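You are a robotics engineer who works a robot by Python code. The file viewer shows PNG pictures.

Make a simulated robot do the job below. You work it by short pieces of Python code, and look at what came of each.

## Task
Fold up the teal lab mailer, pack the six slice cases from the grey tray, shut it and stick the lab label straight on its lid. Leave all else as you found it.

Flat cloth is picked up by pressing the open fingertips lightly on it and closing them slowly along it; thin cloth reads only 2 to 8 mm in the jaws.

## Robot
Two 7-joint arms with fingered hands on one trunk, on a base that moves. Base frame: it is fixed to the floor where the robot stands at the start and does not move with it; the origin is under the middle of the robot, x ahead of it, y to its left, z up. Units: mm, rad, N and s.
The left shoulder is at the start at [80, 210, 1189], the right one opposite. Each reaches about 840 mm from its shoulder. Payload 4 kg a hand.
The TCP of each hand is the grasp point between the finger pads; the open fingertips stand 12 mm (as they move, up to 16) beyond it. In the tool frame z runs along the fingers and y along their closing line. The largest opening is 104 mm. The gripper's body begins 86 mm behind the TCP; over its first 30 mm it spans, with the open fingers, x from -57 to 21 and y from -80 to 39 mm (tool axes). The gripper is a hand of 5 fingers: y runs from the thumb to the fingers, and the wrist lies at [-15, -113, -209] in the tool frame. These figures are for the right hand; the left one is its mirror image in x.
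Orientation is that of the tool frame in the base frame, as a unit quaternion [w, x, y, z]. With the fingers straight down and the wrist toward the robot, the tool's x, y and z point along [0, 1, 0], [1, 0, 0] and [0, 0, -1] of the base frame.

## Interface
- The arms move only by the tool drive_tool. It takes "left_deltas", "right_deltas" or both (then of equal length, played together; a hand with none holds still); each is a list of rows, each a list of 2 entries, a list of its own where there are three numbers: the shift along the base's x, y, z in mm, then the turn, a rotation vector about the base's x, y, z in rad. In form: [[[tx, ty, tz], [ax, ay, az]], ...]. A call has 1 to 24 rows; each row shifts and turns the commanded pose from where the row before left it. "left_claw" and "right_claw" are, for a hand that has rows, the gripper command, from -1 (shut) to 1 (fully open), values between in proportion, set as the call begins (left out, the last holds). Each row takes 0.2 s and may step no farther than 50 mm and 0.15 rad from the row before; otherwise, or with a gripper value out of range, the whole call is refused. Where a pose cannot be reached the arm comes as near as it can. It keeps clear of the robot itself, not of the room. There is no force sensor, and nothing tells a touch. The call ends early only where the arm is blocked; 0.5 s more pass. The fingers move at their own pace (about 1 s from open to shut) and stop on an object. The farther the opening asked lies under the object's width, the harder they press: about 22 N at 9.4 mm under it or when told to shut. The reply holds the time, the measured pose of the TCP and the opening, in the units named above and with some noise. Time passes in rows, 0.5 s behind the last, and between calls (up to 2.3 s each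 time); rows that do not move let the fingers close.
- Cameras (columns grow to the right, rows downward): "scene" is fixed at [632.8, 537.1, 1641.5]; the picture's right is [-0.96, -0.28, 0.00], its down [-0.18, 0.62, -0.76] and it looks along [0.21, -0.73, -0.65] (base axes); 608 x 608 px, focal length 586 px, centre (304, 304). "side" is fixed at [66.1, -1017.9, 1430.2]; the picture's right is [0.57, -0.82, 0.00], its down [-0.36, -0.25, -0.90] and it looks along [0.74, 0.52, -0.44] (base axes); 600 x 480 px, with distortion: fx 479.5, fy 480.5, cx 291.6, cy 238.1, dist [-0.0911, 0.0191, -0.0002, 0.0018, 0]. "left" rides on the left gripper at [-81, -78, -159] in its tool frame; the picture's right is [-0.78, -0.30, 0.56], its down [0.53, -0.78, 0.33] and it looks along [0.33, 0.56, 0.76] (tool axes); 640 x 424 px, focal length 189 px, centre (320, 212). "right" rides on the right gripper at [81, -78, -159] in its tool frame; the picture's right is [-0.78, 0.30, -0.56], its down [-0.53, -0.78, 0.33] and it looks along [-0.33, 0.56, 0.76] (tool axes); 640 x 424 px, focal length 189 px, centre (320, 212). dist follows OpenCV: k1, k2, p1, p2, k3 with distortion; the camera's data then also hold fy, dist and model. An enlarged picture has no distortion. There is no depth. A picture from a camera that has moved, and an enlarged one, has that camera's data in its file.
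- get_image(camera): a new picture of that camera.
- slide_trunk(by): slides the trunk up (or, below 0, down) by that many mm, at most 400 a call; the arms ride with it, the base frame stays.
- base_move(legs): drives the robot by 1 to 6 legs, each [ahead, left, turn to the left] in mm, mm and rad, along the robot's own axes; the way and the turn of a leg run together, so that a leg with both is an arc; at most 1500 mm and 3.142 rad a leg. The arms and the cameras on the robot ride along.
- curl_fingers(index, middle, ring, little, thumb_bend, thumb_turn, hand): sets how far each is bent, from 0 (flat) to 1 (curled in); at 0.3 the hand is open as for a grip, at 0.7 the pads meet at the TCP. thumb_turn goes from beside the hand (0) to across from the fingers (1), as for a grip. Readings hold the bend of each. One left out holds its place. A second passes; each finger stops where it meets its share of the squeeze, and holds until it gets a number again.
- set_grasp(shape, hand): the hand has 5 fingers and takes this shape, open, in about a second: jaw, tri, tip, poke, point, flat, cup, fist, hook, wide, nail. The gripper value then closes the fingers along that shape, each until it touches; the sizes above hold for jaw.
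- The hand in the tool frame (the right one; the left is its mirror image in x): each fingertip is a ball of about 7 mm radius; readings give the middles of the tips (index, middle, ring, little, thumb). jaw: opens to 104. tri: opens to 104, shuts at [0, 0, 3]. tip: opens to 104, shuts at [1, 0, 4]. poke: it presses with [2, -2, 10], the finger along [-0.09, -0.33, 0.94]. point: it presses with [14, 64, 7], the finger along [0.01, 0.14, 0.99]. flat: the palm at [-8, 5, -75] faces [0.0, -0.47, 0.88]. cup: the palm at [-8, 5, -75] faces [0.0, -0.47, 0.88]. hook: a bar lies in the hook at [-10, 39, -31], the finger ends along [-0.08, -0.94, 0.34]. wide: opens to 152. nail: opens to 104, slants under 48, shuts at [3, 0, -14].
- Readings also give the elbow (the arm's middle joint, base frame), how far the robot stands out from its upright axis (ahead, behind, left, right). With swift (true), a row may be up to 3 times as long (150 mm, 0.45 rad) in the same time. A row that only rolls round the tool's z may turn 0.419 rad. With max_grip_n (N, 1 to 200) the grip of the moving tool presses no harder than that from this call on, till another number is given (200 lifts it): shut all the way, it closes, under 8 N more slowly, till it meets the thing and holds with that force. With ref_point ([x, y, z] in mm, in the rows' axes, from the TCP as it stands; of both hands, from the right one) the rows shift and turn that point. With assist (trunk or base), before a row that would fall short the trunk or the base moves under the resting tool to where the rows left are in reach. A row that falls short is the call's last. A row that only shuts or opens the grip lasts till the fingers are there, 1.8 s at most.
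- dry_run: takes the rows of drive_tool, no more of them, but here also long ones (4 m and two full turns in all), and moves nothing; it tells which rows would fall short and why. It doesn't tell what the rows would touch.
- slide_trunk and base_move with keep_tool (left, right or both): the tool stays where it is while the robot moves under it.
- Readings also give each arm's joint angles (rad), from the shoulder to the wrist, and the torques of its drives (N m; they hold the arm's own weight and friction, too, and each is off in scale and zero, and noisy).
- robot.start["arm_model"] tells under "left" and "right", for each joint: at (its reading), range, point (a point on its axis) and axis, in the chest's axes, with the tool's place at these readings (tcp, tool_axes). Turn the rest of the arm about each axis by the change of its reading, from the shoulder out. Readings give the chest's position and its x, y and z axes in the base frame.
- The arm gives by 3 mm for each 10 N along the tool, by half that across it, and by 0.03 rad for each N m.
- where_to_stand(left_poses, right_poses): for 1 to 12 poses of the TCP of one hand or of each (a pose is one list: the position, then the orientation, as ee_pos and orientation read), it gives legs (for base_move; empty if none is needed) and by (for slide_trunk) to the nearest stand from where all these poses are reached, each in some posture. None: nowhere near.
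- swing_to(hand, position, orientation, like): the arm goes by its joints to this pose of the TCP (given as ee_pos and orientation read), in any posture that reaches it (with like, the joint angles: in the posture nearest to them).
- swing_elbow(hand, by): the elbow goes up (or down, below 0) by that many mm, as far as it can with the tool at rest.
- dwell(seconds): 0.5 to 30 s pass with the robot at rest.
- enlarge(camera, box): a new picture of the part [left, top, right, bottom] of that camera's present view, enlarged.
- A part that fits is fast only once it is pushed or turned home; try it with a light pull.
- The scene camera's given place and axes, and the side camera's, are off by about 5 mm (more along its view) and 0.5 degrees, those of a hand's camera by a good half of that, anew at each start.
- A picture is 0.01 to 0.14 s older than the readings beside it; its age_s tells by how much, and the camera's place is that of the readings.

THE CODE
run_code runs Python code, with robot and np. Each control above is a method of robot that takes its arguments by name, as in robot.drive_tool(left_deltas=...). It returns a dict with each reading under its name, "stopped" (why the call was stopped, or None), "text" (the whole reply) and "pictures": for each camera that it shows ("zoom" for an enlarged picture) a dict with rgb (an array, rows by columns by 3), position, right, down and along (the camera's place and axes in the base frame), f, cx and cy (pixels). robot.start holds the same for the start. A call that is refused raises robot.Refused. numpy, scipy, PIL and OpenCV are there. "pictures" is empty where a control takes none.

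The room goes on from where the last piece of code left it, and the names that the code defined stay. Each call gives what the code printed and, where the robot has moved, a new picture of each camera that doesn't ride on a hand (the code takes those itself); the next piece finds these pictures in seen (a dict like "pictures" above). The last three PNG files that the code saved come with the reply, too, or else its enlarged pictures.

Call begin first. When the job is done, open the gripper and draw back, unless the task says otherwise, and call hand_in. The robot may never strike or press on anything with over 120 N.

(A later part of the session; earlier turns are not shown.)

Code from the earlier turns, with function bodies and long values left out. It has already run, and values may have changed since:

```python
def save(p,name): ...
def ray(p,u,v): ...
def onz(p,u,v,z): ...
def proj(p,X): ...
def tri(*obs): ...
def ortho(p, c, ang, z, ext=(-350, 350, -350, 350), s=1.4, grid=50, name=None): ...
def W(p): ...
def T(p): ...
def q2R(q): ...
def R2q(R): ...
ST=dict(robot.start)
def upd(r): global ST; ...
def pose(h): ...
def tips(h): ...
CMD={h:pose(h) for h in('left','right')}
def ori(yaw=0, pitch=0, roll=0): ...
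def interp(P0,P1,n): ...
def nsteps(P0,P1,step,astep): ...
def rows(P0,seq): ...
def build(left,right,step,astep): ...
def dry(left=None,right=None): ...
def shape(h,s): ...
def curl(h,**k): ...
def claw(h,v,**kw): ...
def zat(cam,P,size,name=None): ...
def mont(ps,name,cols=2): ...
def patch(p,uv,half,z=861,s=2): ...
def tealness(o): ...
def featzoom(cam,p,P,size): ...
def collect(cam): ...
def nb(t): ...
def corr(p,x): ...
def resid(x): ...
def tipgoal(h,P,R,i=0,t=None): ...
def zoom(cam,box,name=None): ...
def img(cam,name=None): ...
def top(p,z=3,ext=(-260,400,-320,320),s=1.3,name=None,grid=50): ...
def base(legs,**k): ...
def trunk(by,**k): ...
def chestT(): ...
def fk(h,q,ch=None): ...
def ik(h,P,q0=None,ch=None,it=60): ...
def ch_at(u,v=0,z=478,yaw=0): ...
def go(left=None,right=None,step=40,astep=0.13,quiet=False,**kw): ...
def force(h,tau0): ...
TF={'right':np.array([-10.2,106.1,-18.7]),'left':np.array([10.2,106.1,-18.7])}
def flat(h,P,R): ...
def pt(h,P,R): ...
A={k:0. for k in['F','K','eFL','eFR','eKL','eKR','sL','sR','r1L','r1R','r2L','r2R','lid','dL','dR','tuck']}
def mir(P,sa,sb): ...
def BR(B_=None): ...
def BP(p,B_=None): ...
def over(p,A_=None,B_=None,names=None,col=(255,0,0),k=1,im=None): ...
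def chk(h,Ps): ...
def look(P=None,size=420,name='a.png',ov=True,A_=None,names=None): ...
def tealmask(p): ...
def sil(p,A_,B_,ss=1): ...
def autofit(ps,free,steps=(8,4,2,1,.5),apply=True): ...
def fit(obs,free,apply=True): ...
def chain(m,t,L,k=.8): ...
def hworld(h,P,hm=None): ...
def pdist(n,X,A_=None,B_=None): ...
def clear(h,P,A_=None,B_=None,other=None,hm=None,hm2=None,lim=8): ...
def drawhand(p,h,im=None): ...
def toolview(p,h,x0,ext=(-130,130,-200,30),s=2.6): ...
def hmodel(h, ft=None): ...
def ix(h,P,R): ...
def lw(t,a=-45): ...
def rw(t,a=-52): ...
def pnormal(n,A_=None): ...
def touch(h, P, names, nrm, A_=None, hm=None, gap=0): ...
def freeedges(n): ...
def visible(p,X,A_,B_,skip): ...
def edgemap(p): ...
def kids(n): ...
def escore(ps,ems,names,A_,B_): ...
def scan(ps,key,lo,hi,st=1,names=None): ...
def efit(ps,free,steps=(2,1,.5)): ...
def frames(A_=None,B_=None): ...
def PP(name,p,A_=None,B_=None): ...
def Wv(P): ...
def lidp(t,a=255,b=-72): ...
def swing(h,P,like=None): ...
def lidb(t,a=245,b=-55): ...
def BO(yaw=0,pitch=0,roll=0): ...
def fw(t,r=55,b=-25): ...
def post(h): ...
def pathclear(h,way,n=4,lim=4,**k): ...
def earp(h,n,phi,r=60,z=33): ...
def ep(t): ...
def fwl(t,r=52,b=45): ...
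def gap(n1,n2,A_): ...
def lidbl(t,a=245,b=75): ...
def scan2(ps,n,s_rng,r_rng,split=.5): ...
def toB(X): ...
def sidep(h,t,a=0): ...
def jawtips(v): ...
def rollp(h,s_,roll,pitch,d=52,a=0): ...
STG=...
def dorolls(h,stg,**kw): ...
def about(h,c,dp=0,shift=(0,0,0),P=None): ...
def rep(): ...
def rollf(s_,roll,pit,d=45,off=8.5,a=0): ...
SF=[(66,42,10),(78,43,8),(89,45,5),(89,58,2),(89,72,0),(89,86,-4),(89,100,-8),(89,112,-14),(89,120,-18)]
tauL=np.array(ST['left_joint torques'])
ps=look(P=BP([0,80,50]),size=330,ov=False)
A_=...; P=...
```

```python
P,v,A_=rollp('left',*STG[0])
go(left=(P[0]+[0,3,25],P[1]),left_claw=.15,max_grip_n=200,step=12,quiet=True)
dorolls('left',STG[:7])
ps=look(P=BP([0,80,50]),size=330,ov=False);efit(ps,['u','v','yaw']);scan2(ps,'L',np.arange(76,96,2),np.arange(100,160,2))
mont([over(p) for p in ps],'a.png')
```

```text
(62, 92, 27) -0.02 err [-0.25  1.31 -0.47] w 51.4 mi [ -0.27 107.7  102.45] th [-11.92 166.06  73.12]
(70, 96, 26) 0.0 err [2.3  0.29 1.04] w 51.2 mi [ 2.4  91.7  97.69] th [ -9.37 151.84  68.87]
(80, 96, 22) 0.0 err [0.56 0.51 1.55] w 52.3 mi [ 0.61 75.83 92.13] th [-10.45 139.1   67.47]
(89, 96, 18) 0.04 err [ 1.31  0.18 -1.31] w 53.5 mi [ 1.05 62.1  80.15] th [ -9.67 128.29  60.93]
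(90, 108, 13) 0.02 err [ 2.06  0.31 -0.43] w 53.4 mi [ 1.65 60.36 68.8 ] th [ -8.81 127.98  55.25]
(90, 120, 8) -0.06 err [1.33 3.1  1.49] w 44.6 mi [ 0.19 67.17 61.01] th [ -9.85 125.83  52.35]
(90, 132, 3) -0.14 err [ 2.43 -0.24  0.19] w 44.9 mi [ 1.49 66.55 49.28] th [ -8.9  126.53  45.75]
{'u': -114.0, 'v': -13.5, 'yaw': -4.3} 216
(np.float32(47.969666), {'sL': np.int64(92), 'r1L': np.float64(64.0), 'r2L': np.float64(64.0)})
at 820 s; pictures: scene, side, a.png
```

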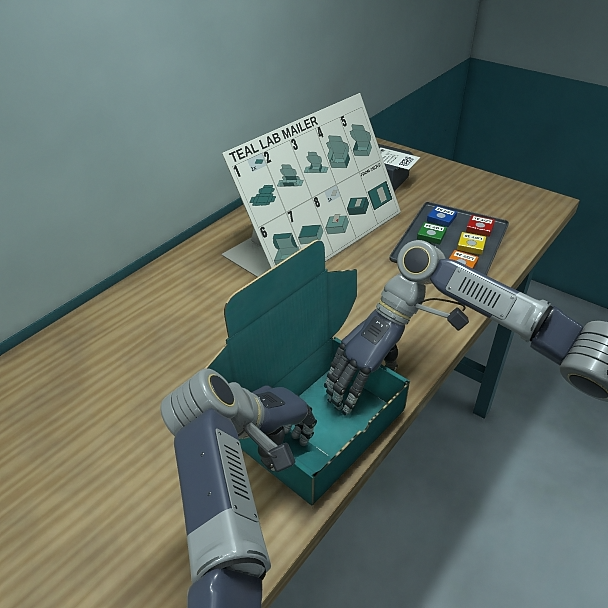

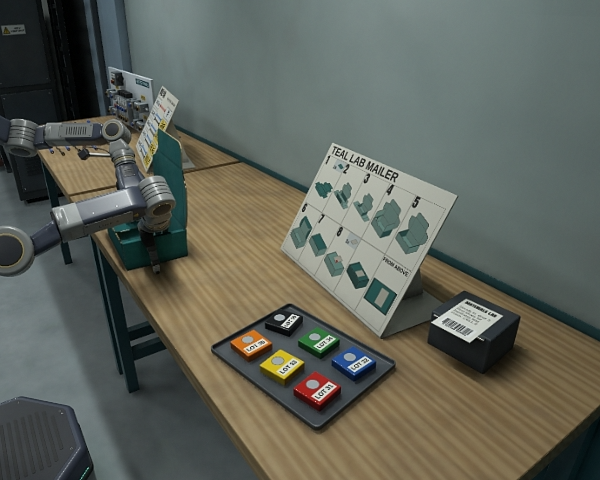

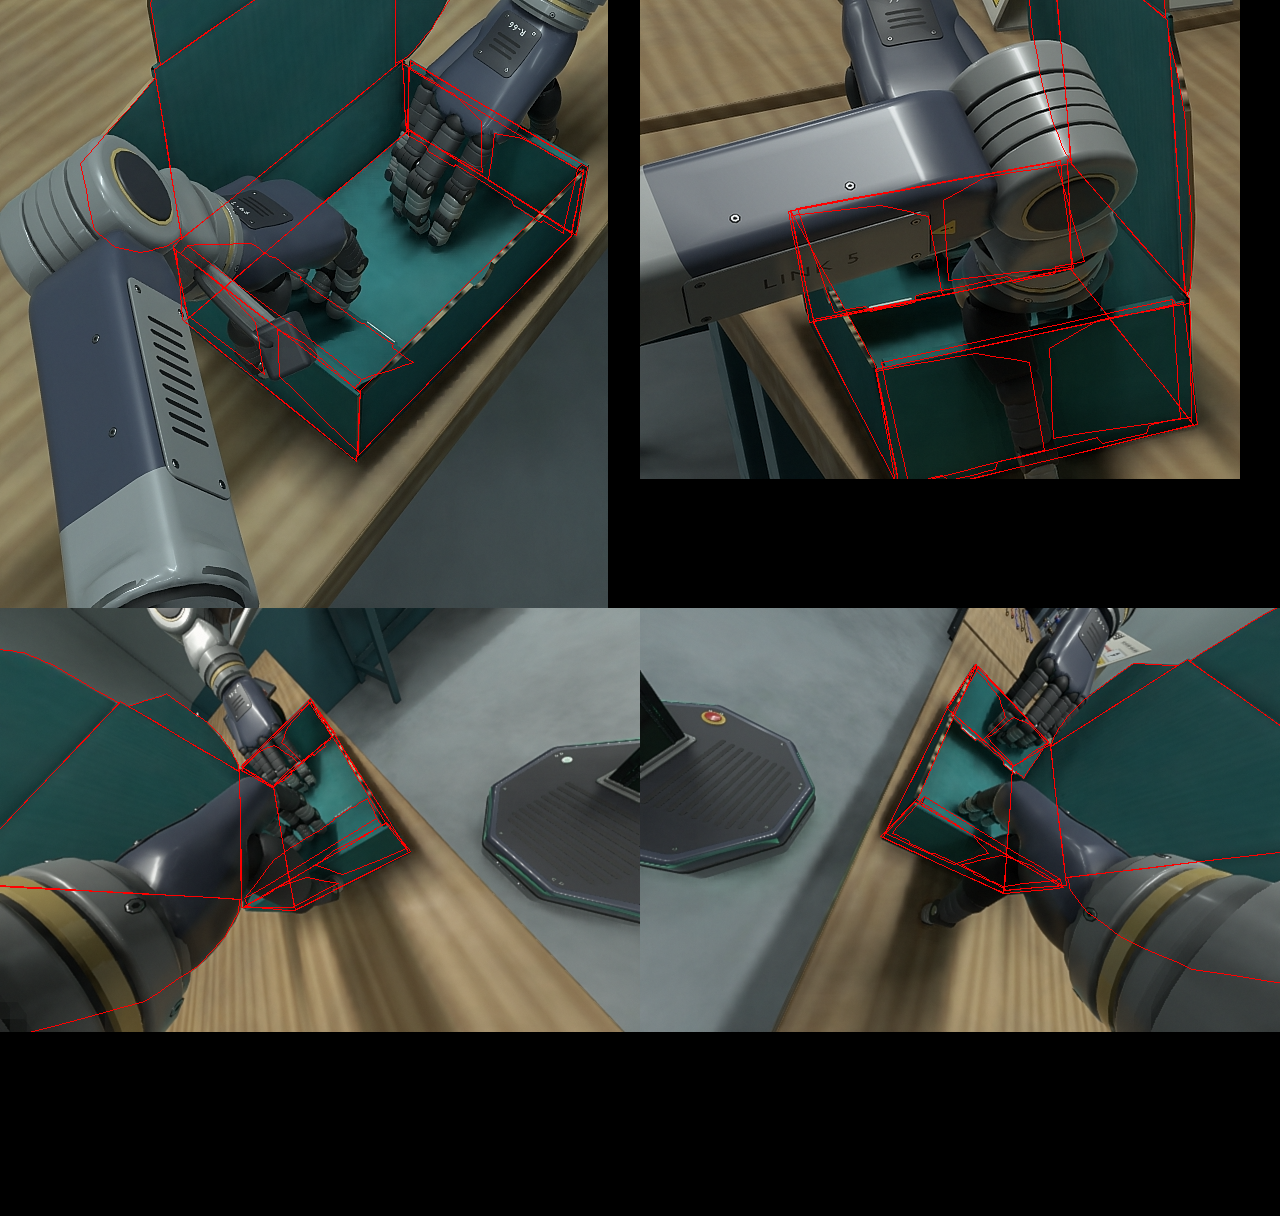

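```python
dorolls('left',STG[7:11])
claw('left',-1);upd(robot.dwell(seconds=2));print(ST['left_gripper_width'],toB(tips('left')))
ps=look(P=BP([0,80,50]),size=330,ov=False);efit(ps,['u','v','yaw']);scan2(ps,'L',np.arange(80,96,2),np.arange(150,184,2))
mont(ps,'a.png')
```

```text
(90, 144, 0) -0.26 err [1.57 1.46 1.27] w 35.6 mi [ 1.1  78.04 39.  ] th [ -9.73 125.87  41.1 ]
(90, 156, 0) -0.42 err [0.78 1.59 0.1 ] w 28.7 mi [ 0.33 84.65 32.29] th [-10.92 125.79  32.49]
(90, 166, 0) -0.58 err [2.2  0.01 2.64] w 25.6 mi [ 1.99 90.   29.77] th [ -9.18 125.34  29.93]
(90, 174, 0) -0.72 err [-0.09 -2.74  6.37] w 23.0 mi [ 0.35 90.14 30.82] th [ -9.94 124.69  32.56]
22.9 [[-16.4   91.81  31.03]
 [  0.39  90.05  30.82]
 [ 16.88  91.52  33.97]
 [ 32.54  93.97  45.22]
 [ -9.9  124.6   32.56]]
{'u': -113.5, 'v': -12.5, 'yaw': -4.2} 194
(np.float32(30.73996), {'sL': np.int64(90), 'r1L': np.float64(75.0), 'r2L': np.float64(75.0)})
at 829 s; pictures: scene, side, a.png
```

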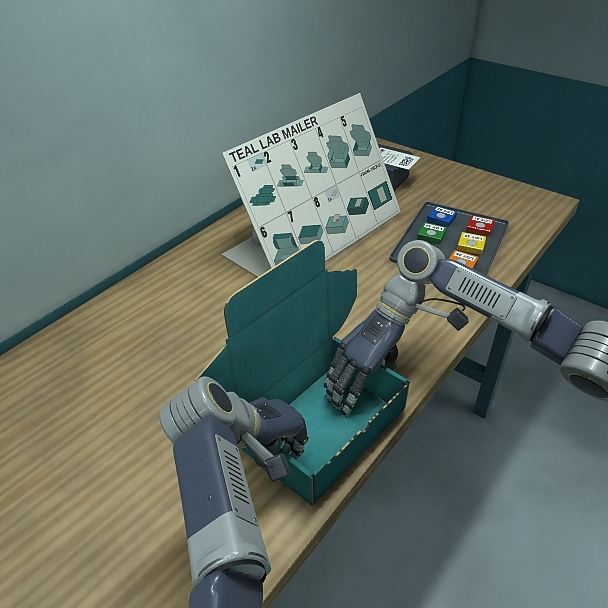

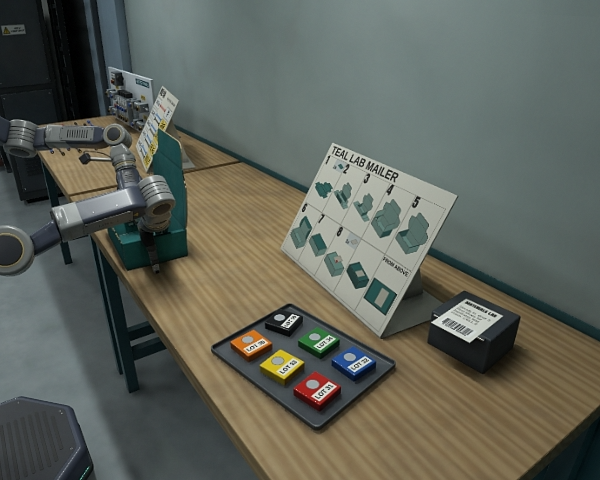

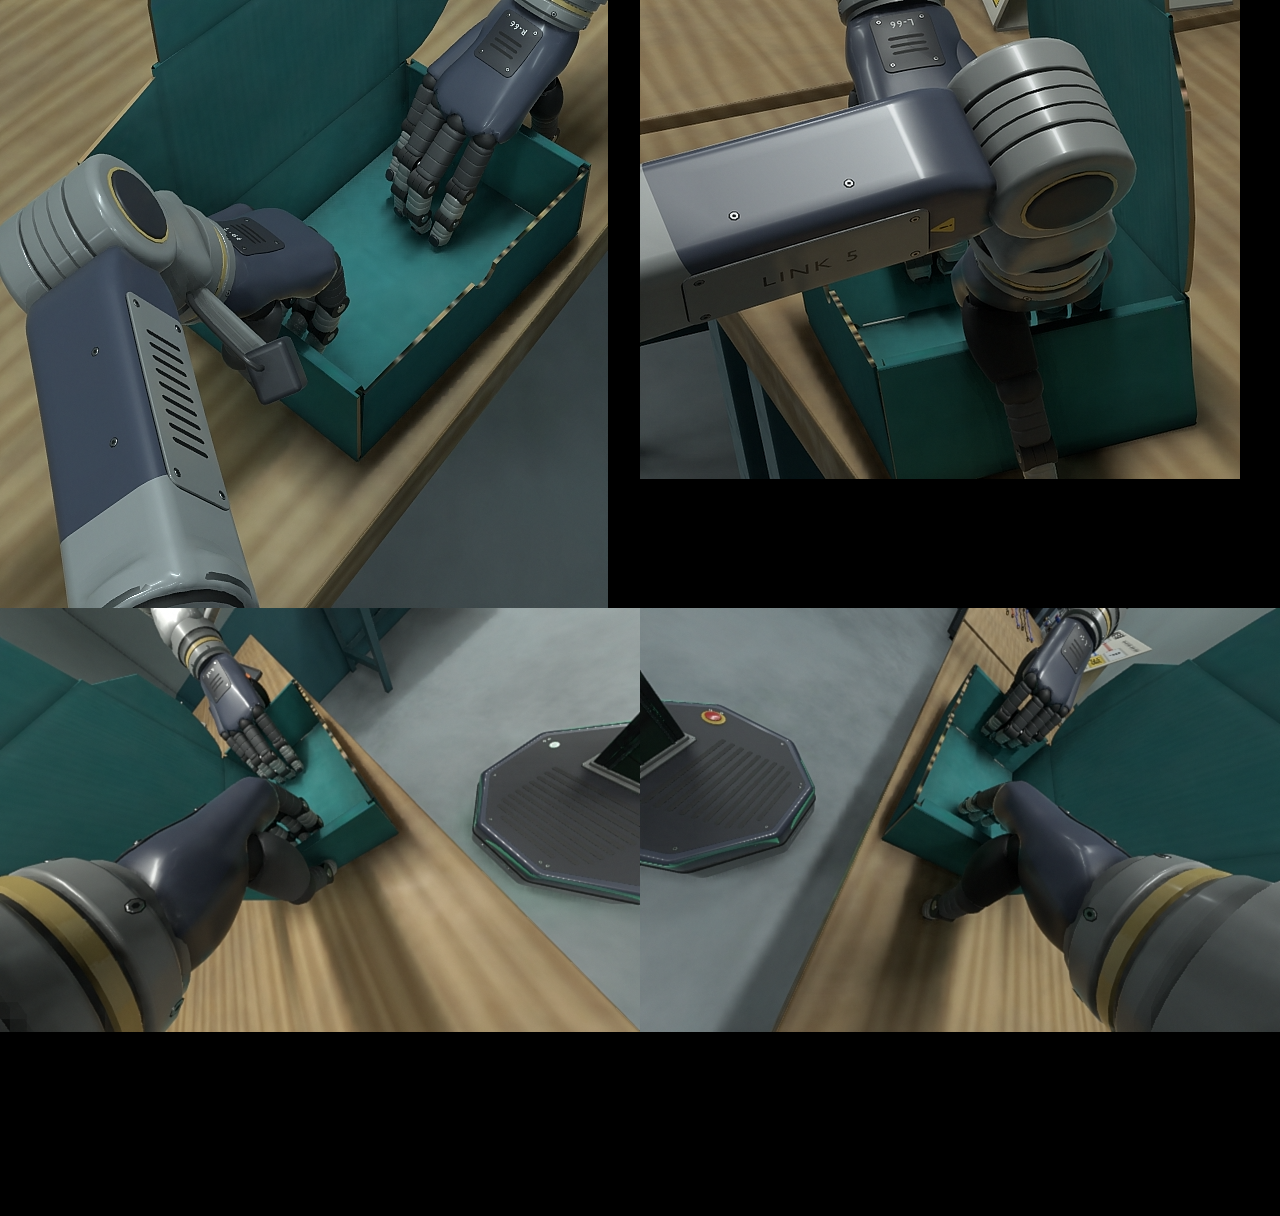

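```python
A.update(sL=90,r1L=83.5,r2L=83.5)
go(left=(CMD['left'][0]+[0,-2,7],None),quiet=True);print(ST['left_gripper_width'])
go(right=(BP([-10,-103,115]),None),step=25,quiet=True)
shape('right','flat');upd(robot.dwell(seconds=4));print(ST['left_gripper_width'])
claw('left',-.2)
go(left=(CMD['left'][0]+[0,0,75],None),step=15,quiet=True)
go(left=(BP([-15,260,130]),BO(-80,10)),step=30,quiet=True)
shape('left','flat');upd(robot.dwell(seconds=1))
ps=look(P=BP([0,80,40]),size=330,ov=False);efit(ps,['u','v','yaw']);scan2(ps,'L',np.arange(80,96,1),np.arange(150,184,1))
mont([over(p) for p in ps],'a.png')
```

```text
22.4
18.0
{'u': -112.0, 'v': -14.5, 'yaw': -4.2} 264
(np.float32(47.63076), {'sL': np.int64(89), 'r1L': np.float64(91.5), 'r2L': np.float64(91.5)})
at 846 s; pictures: scene, side, a.png
```

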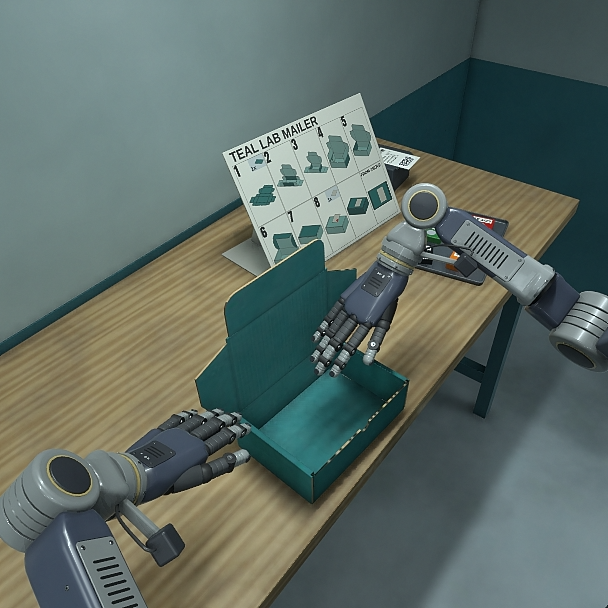

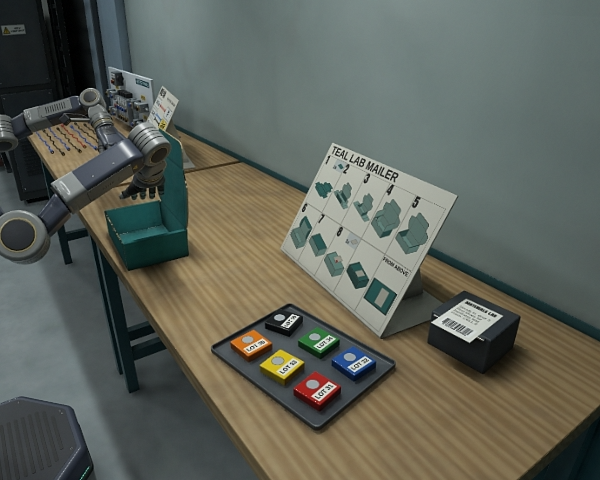

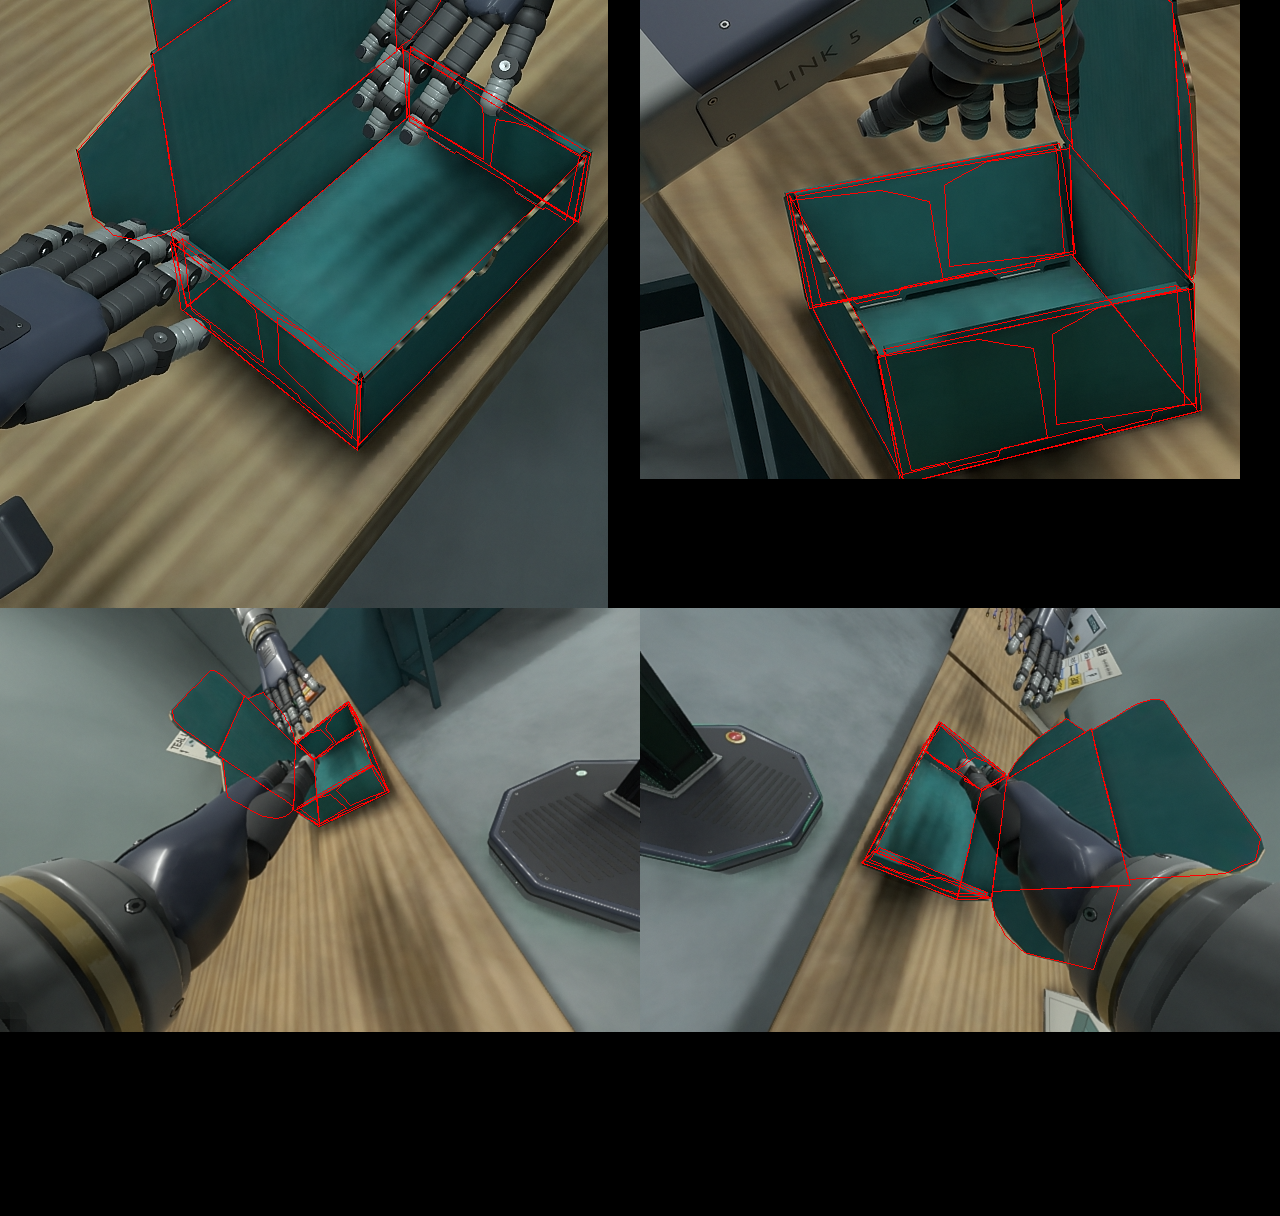

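```python
A.update(sL=90,r1L=85,r2L=85)
Rl=BO(-84,22);Rr=BO(90,2)
wl=[flat('left',BP([-4,175,70]),Rl),flat('left',BP([-2,145,38]),Rl),flat('left',BP([0,128,38]),Rl)]
wr=[flat('right',BP([0,50,120]),Rr),flat('right',BP([0,72,45]),Rr),flat('right',BP([0,80,14]),Rr)]
pathclear('left',wl,lim=6);pathclear('right',wr,lim=8);r=dry(left=wl,right=wr)
if 'short' not in r['text']:
    go(left=wl,step=20);go(right=wr,step=20)
    tauL=np.array(ST['left_joint torques']);tauR=np.array(ST['right_joint torques']);rep()
    ps=look(P=BP([0,80,40]),size=330,ov=False)
```

```text
path: ['[2] eKL:miT 5, sL:miT 2']
path: ['[2] base:riT 5, TABLE:riT 8']
every row is in reach
left fingertips at the last pose, as now bent (base frame): [[809.0, 91.0, 900.0], [826.0, 72.0, 898.0], [850.0, 74.0, 900.0], [879.0, 90.0, 904.0], [797.0, 142.0, 906.0]]
right fingertips at the last pose, as now bent (base frame): [[779.0, 30.0, 880.0], [804.0, 30.0, 874.0], [818.0, 10.0, 875.0], [828.0, -20.0, 886.0], [736.0, 7.0, 900.0]]
left at [-115.4   204.43  -19.8 ] err [ 0.29  0.27 -0.72] aerr [ 0.1  0.  -0.2] w 95.9
right at [-126.21  -37.07   -9.3 ] err [-2.18  2.   -0.91] aerr [-0.2  0.1  0. ] w 0.0
L [  1.24 128.72  38.77] ft [11.5, 106.4, -20.0] F [-0. -0. -0.] | R [-2.42 82.1  13.53] [-10.1, 106.3, -19.6] F [-0. -0. -0.]
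at 851 s; pictures: scene, side, a.png
```

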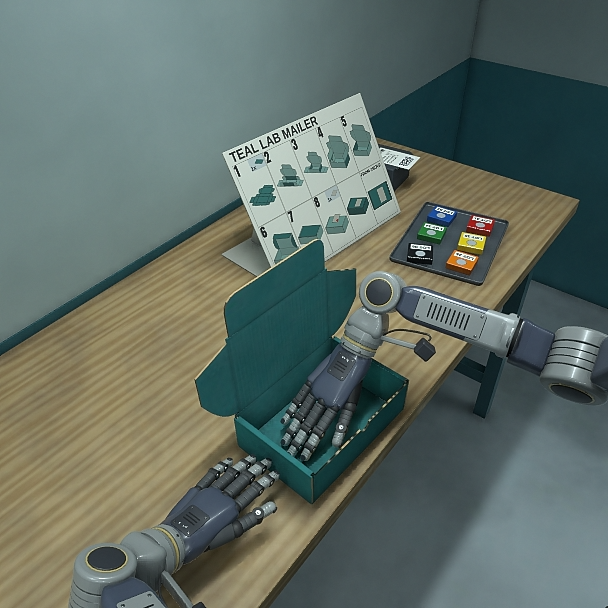

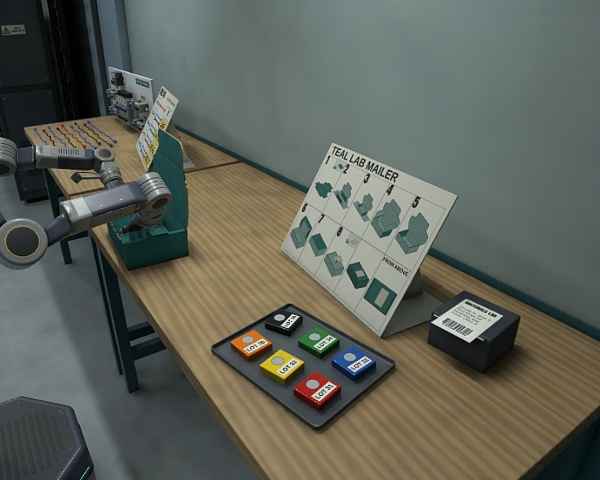

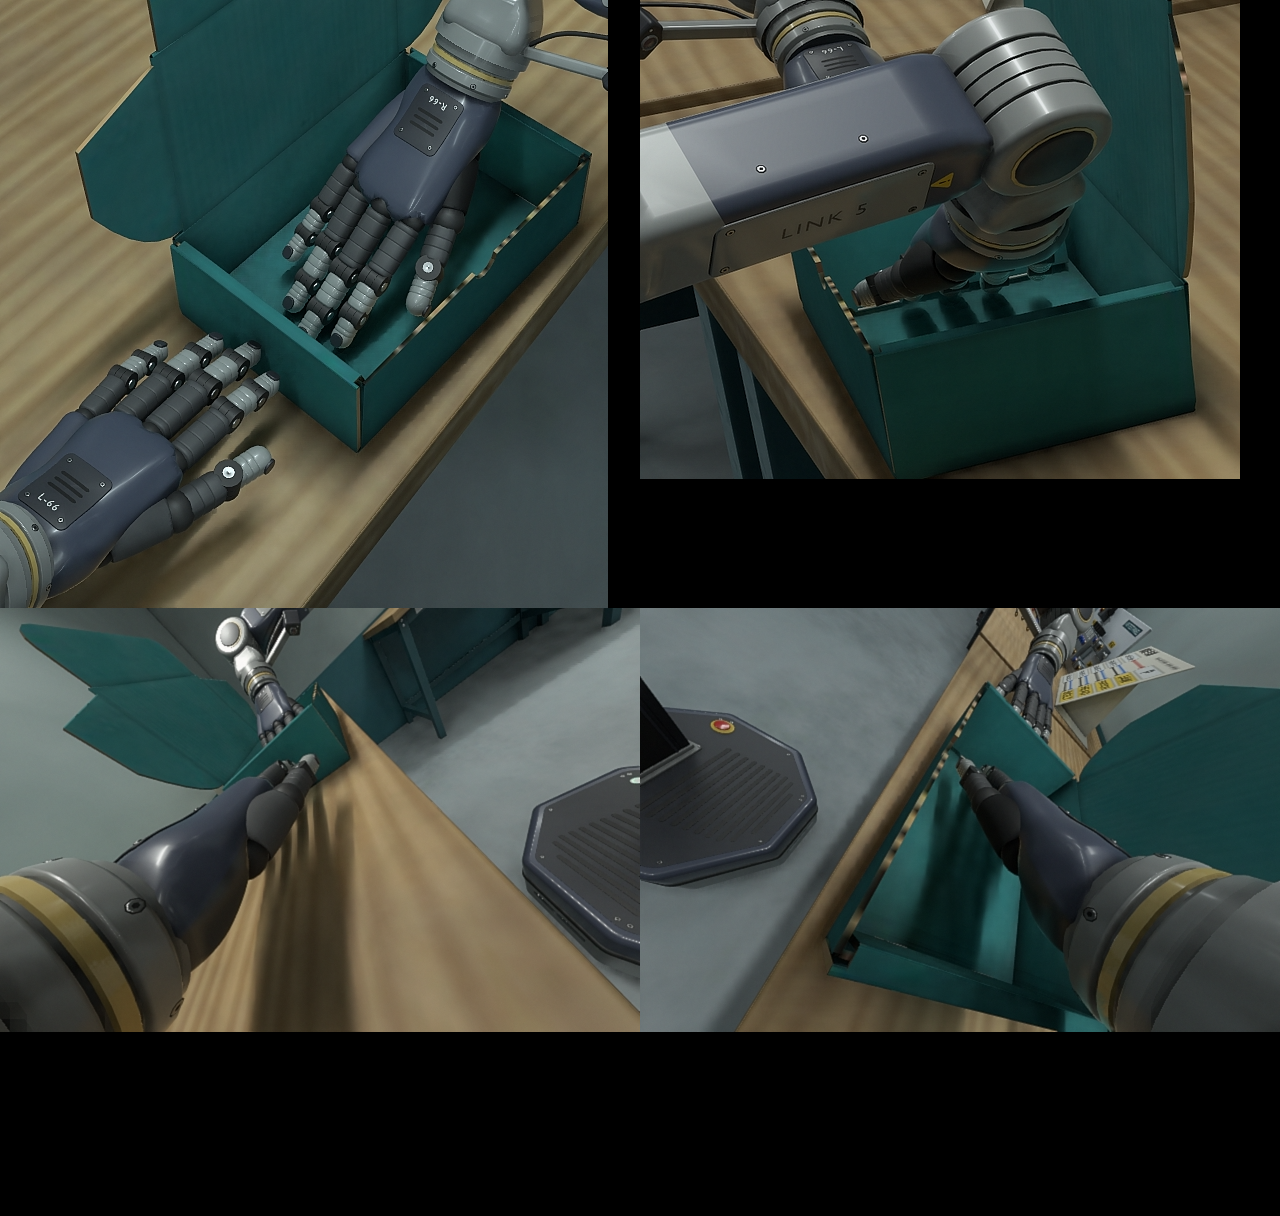

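```python
def sep(): return (toB(pose('left')[0]+pose('left')[1].apply(TF['left']))-toB(pose('right')[0]+pose('right')[1].apply(TF['right'])))[1]
pb=zat('side',BP([0,110,10]),200)
for b in (88,93,97,101,105,108,111,114,117):
    go(right=flat('right',BP([0,b,13]),Rr),step=3,quiet=True);print(b,round(sep(),1),end=' ');rep()
upd(robot.dwell(seconds=1.5));print(sep())
go(right=[flat('right',BP([0,100,14]),Rr),flat('right',BP([0,85,50]),Rr),flat('right',BP([0,70,130]),Rr)],step=10)
go(left=flat('left',BP([0,160,45]),Rl),step=15)
pa=zat('side',BP([0,110,10]),200);pc=zat('side',BP([0,112,3]),120)
mont([pb,pa,pc,img('right')],'z.png')
```

```text
88 40.7 L [  1.29 129.72  39.59] ft [11.5, 106.4, -20.0] F [1. 1. 1.] | R [-1.31 86.74 10.97] [-10.1, 104.1, -17.7] F [-0. -2.  0.]
93 40.6 L [  2.58 133.16  40.98] ft [11.3, 105.1, -20.1] F [-0.  5.  1.] | R [ 0.89 93.93 21.03] [-10.7, 109.4, -28.0] F [-0. -6.  0.]
97 37.3 L [  1.07 134.2   37.05] ft [11.3, 103.5, -17.7] F [1. 7. 1.] | R [-0.17 95.56 18.18] [-10.6, 107.0, -21.0] F [ 0. -8.  4.]
101 34.2 L [  2.44 133.59  36.91] ft [10.9, 104.3, -16.8] F [ 2.  8. -3.] | R [-0.12 97.29 17.46] [-9.9, 104.9, -17.1] F [ -1. -11.   8.]
105 33.2 L [  3.26 135.8   36.1 ] ft [10.9, 104.3, -16.8] F [ 2. 10. -4.] | R [  2.88 100.27  16.69] [-10.2, 104.7, -18.0] F [ -1. -13.   6.]
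108 31.5 L [  3.59 137.89  39.77] ft [11.1, 104.0, -21.2] F [ 2. 11. -4.] | R [  2.14 102.38  19.28] [-11.0, 105.2, -20.7] F [ -1. -12.   5.]
111 28.1 L [  2.4  137.61  39.51] ft [9.8, 104.5, -20.1] F [ 2. 13. -3.] | R [  1.77 106.78  18.49] [-10.0, 105.4, -19.2] F [ -1. -13.   6.]
114 23.7 L [  3.38 134.62  38.47] ft [10.8, 106.4, -18.7] F [ 3. 10. -6.] | R [  1.71 109.82  17.  ] [-10.7, 104.8, -18.4] F [ -1. -12.   5.]
117 24.4 L [  5.53 138.15  38.22] ft [12.9, 105.2, -19.4] F [ 4. 12. -4.] | R [  3.34 111.04  15.8 ] [-10.7, 104.8, -18.4] F [ -2. -16.   5.]
22.891639356775016
right at [-125.84  -46.68  107.7 ] err [-1.08  2.36  0.09] aerr [-0.1 -0.  -0.1] w 0.0
left at [-112.76  236.61  -11.2 ] err [0.59 0.54 0.88] aerr [-0.   0.1 -0.1] w 95.9
at 866 s; pictures: scene, side, z.png
```

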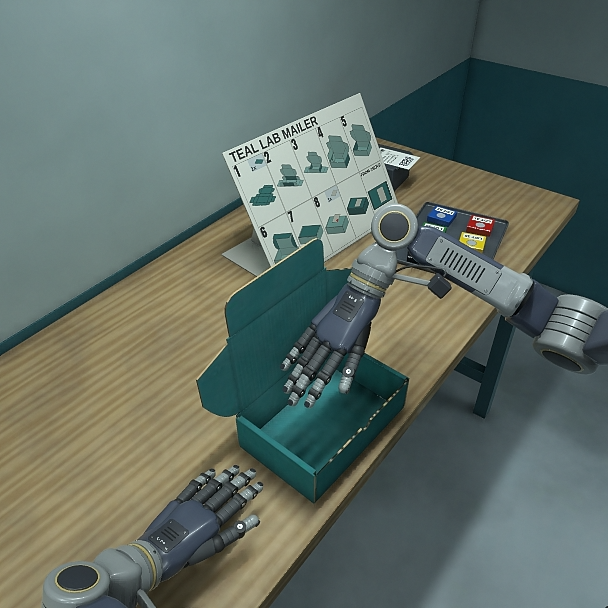

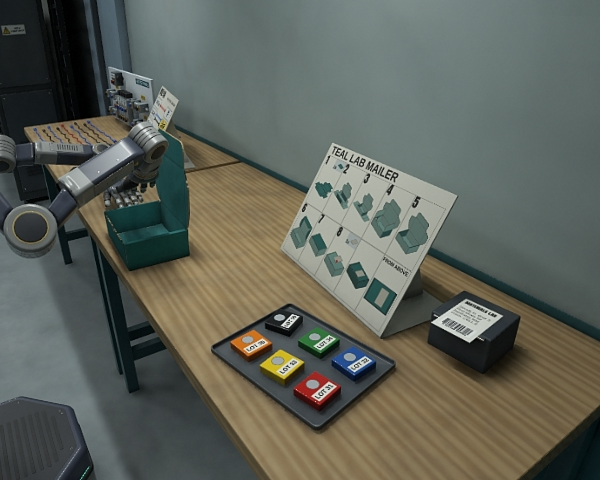

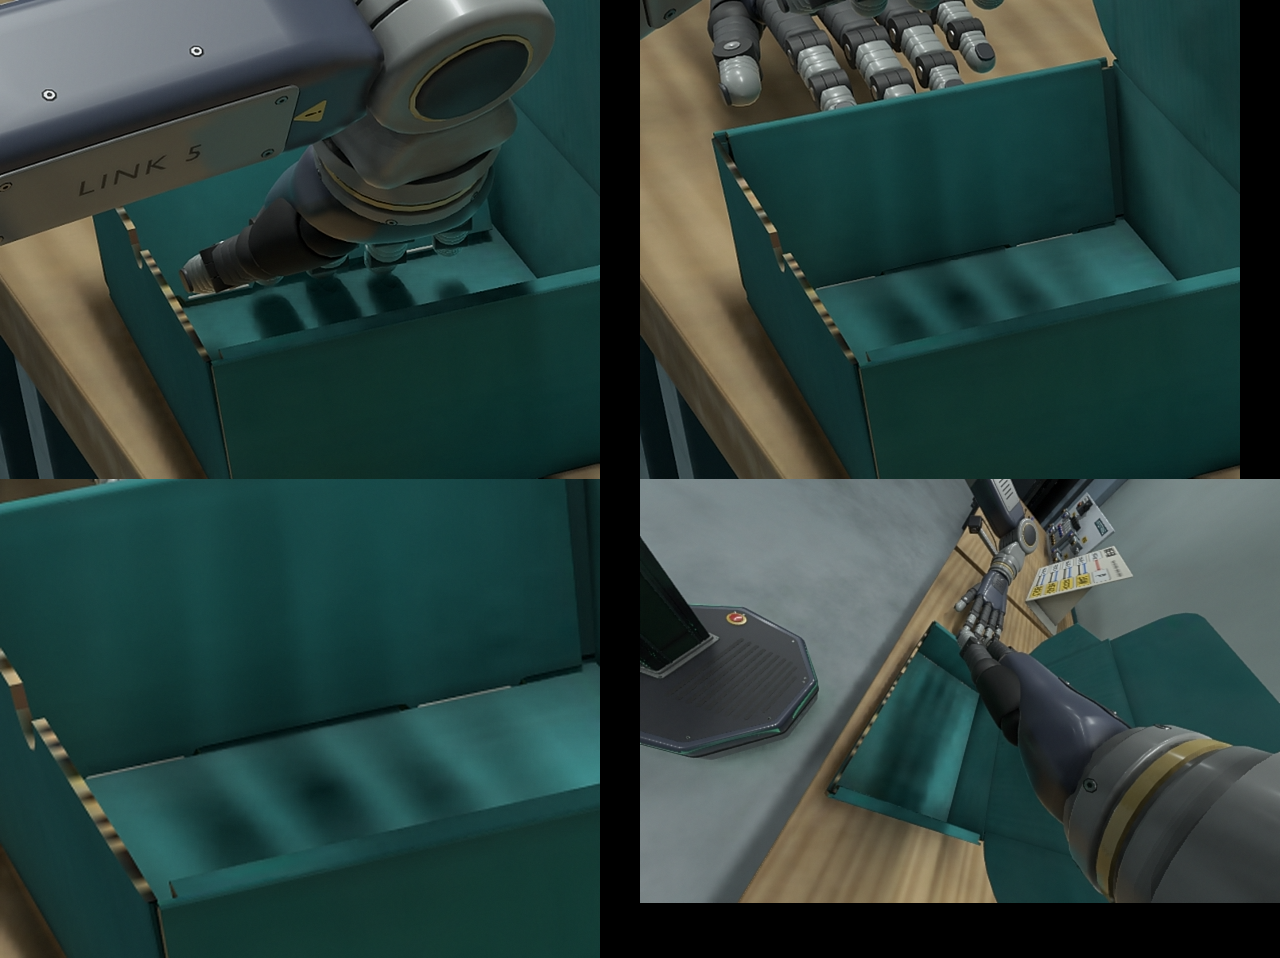

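```python
A.update(sL=90,r1L=90,r2L=90,eFL=90,eKL=90,eKR=90,eFR=90)
go(right=(BP([-40,-250,190]),BO(80,5)),left=(BP([-30,290,130]),BO(-80,10)),step=30,quiet=True)
ps=look(ov=False);efit(ps,['u','v','yaw','F','K','lid','dL','dR','tuck'])
pl=zat('side',BP([0,110,20]),170);pr=zat('scene',BP([0,-110,20]),190)
mont([pl,pr,over(pl,names=['r2L','base']),over(pr,names=['r2R','base'])],'z.png')
mont([over(p) for p in ps],'a.png')
```

```text
{'u': -112.0, 'v': -16.5, 'yaw': -3.0, 'F': 89.0, 'K': 85.0, 'lid': 2.5, 'dL': 1.0, 'dR': 13.5, 'tuck': -0.5} 329
at 868 s; pictures: scene, side, z.png, a.png
```

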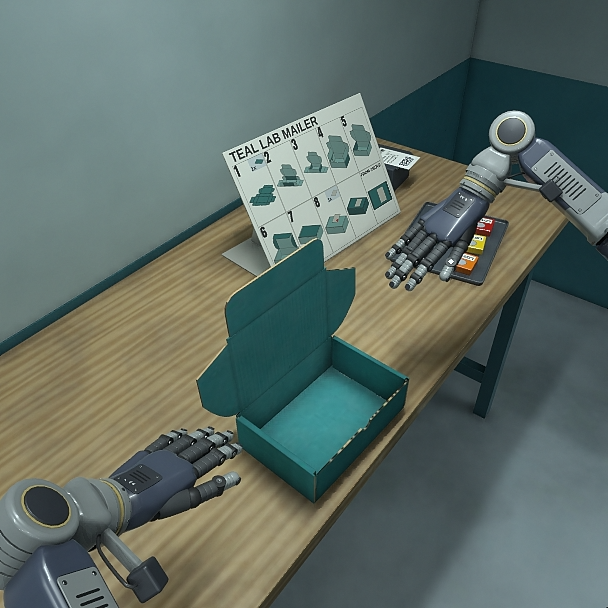

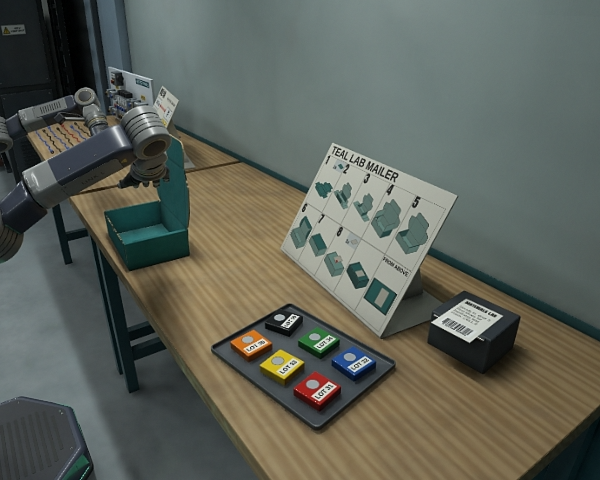

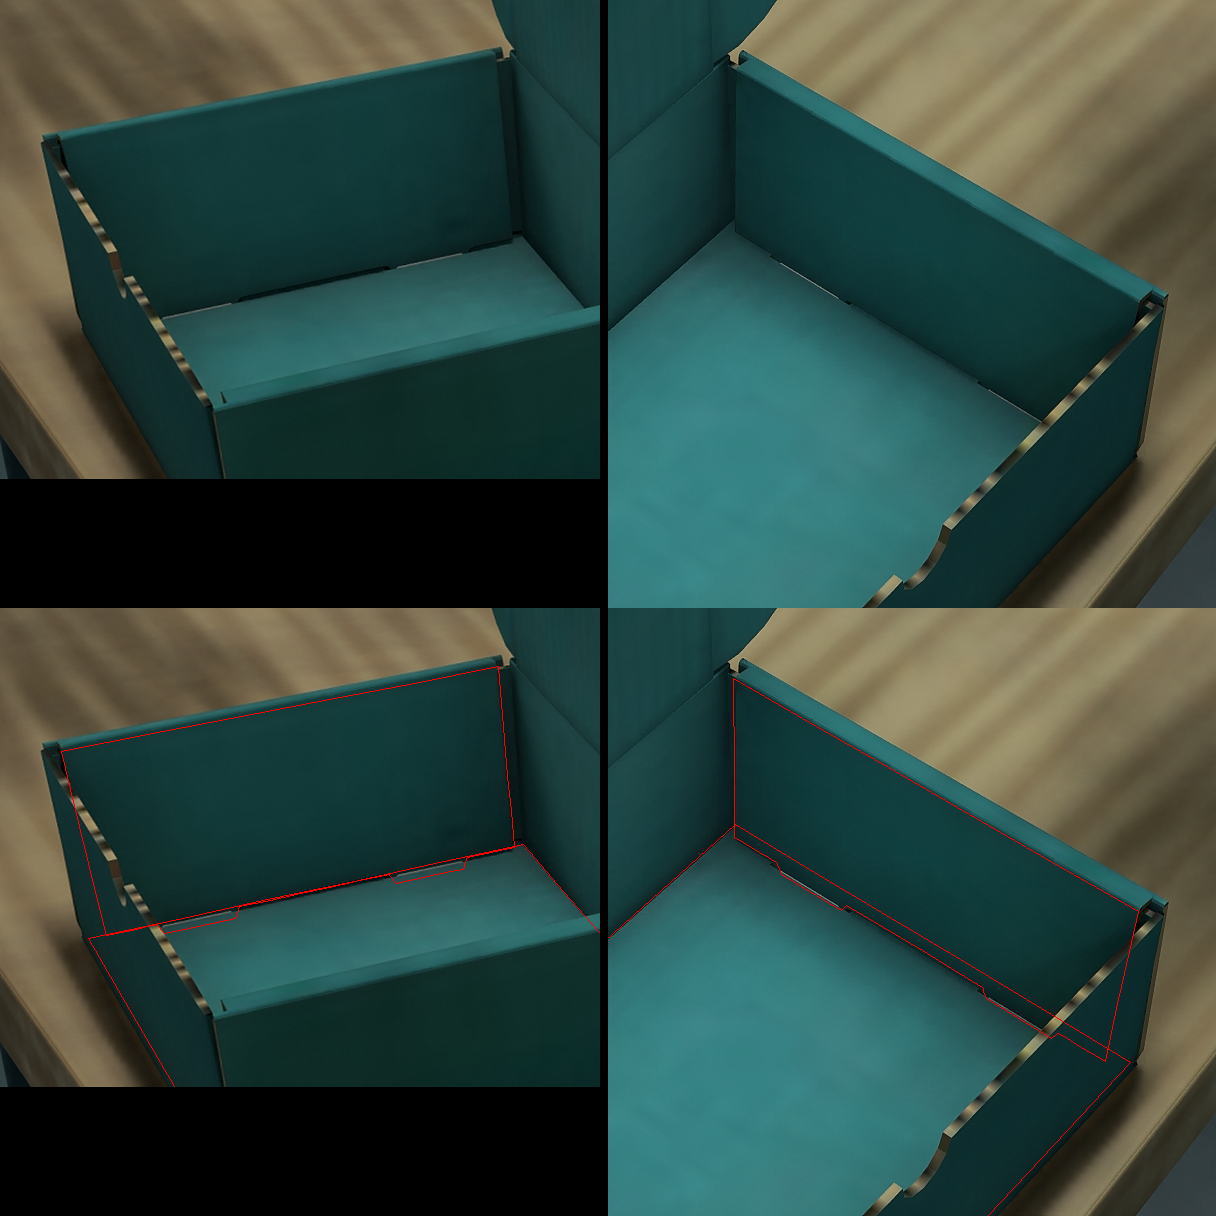

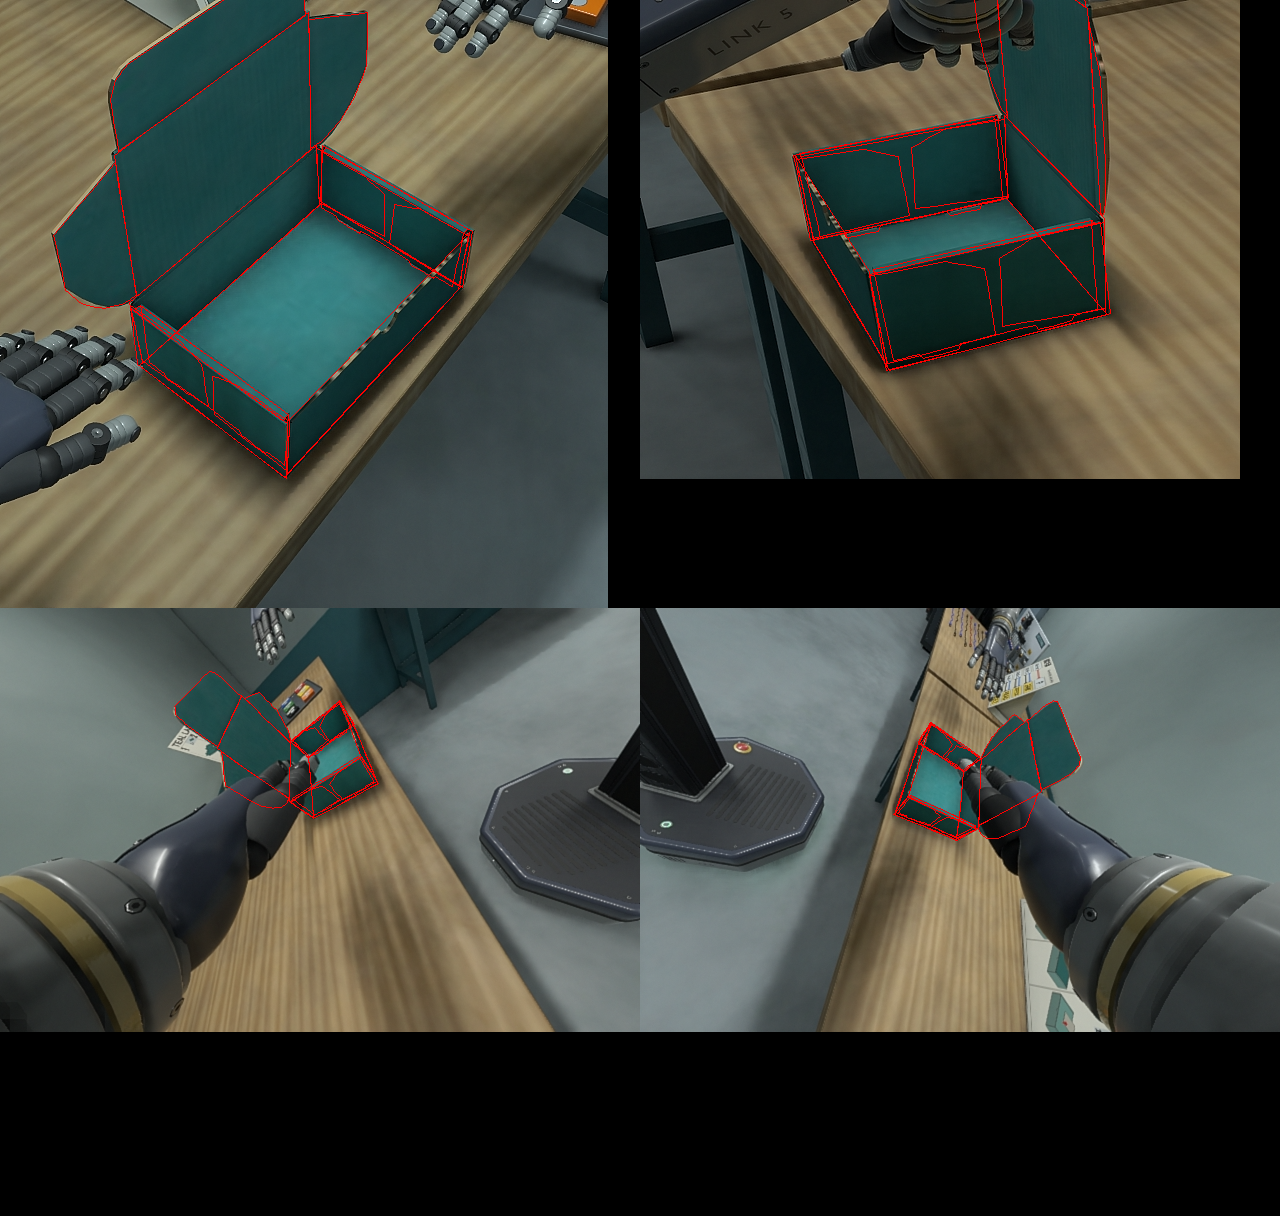

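```python
go(right=(BP([-120,-230,260]),BO(60,0)),step=30,quiet=True)
Pt=np.array([-15,-640,10.])
ts=zat('scene',Pt,400);td=zat('side',Pt,330)
mont([ts,td],'a.png')
top(td,z=20,ext=(-170,140,-840,-450),s=2,name='t1.png',grid=50)
pc=zat('side',np.array([200,-470,150.]),360,'z.png')
```

```text
at 869 s; pictures: scene, side, a.png, t1.png, z.png
```

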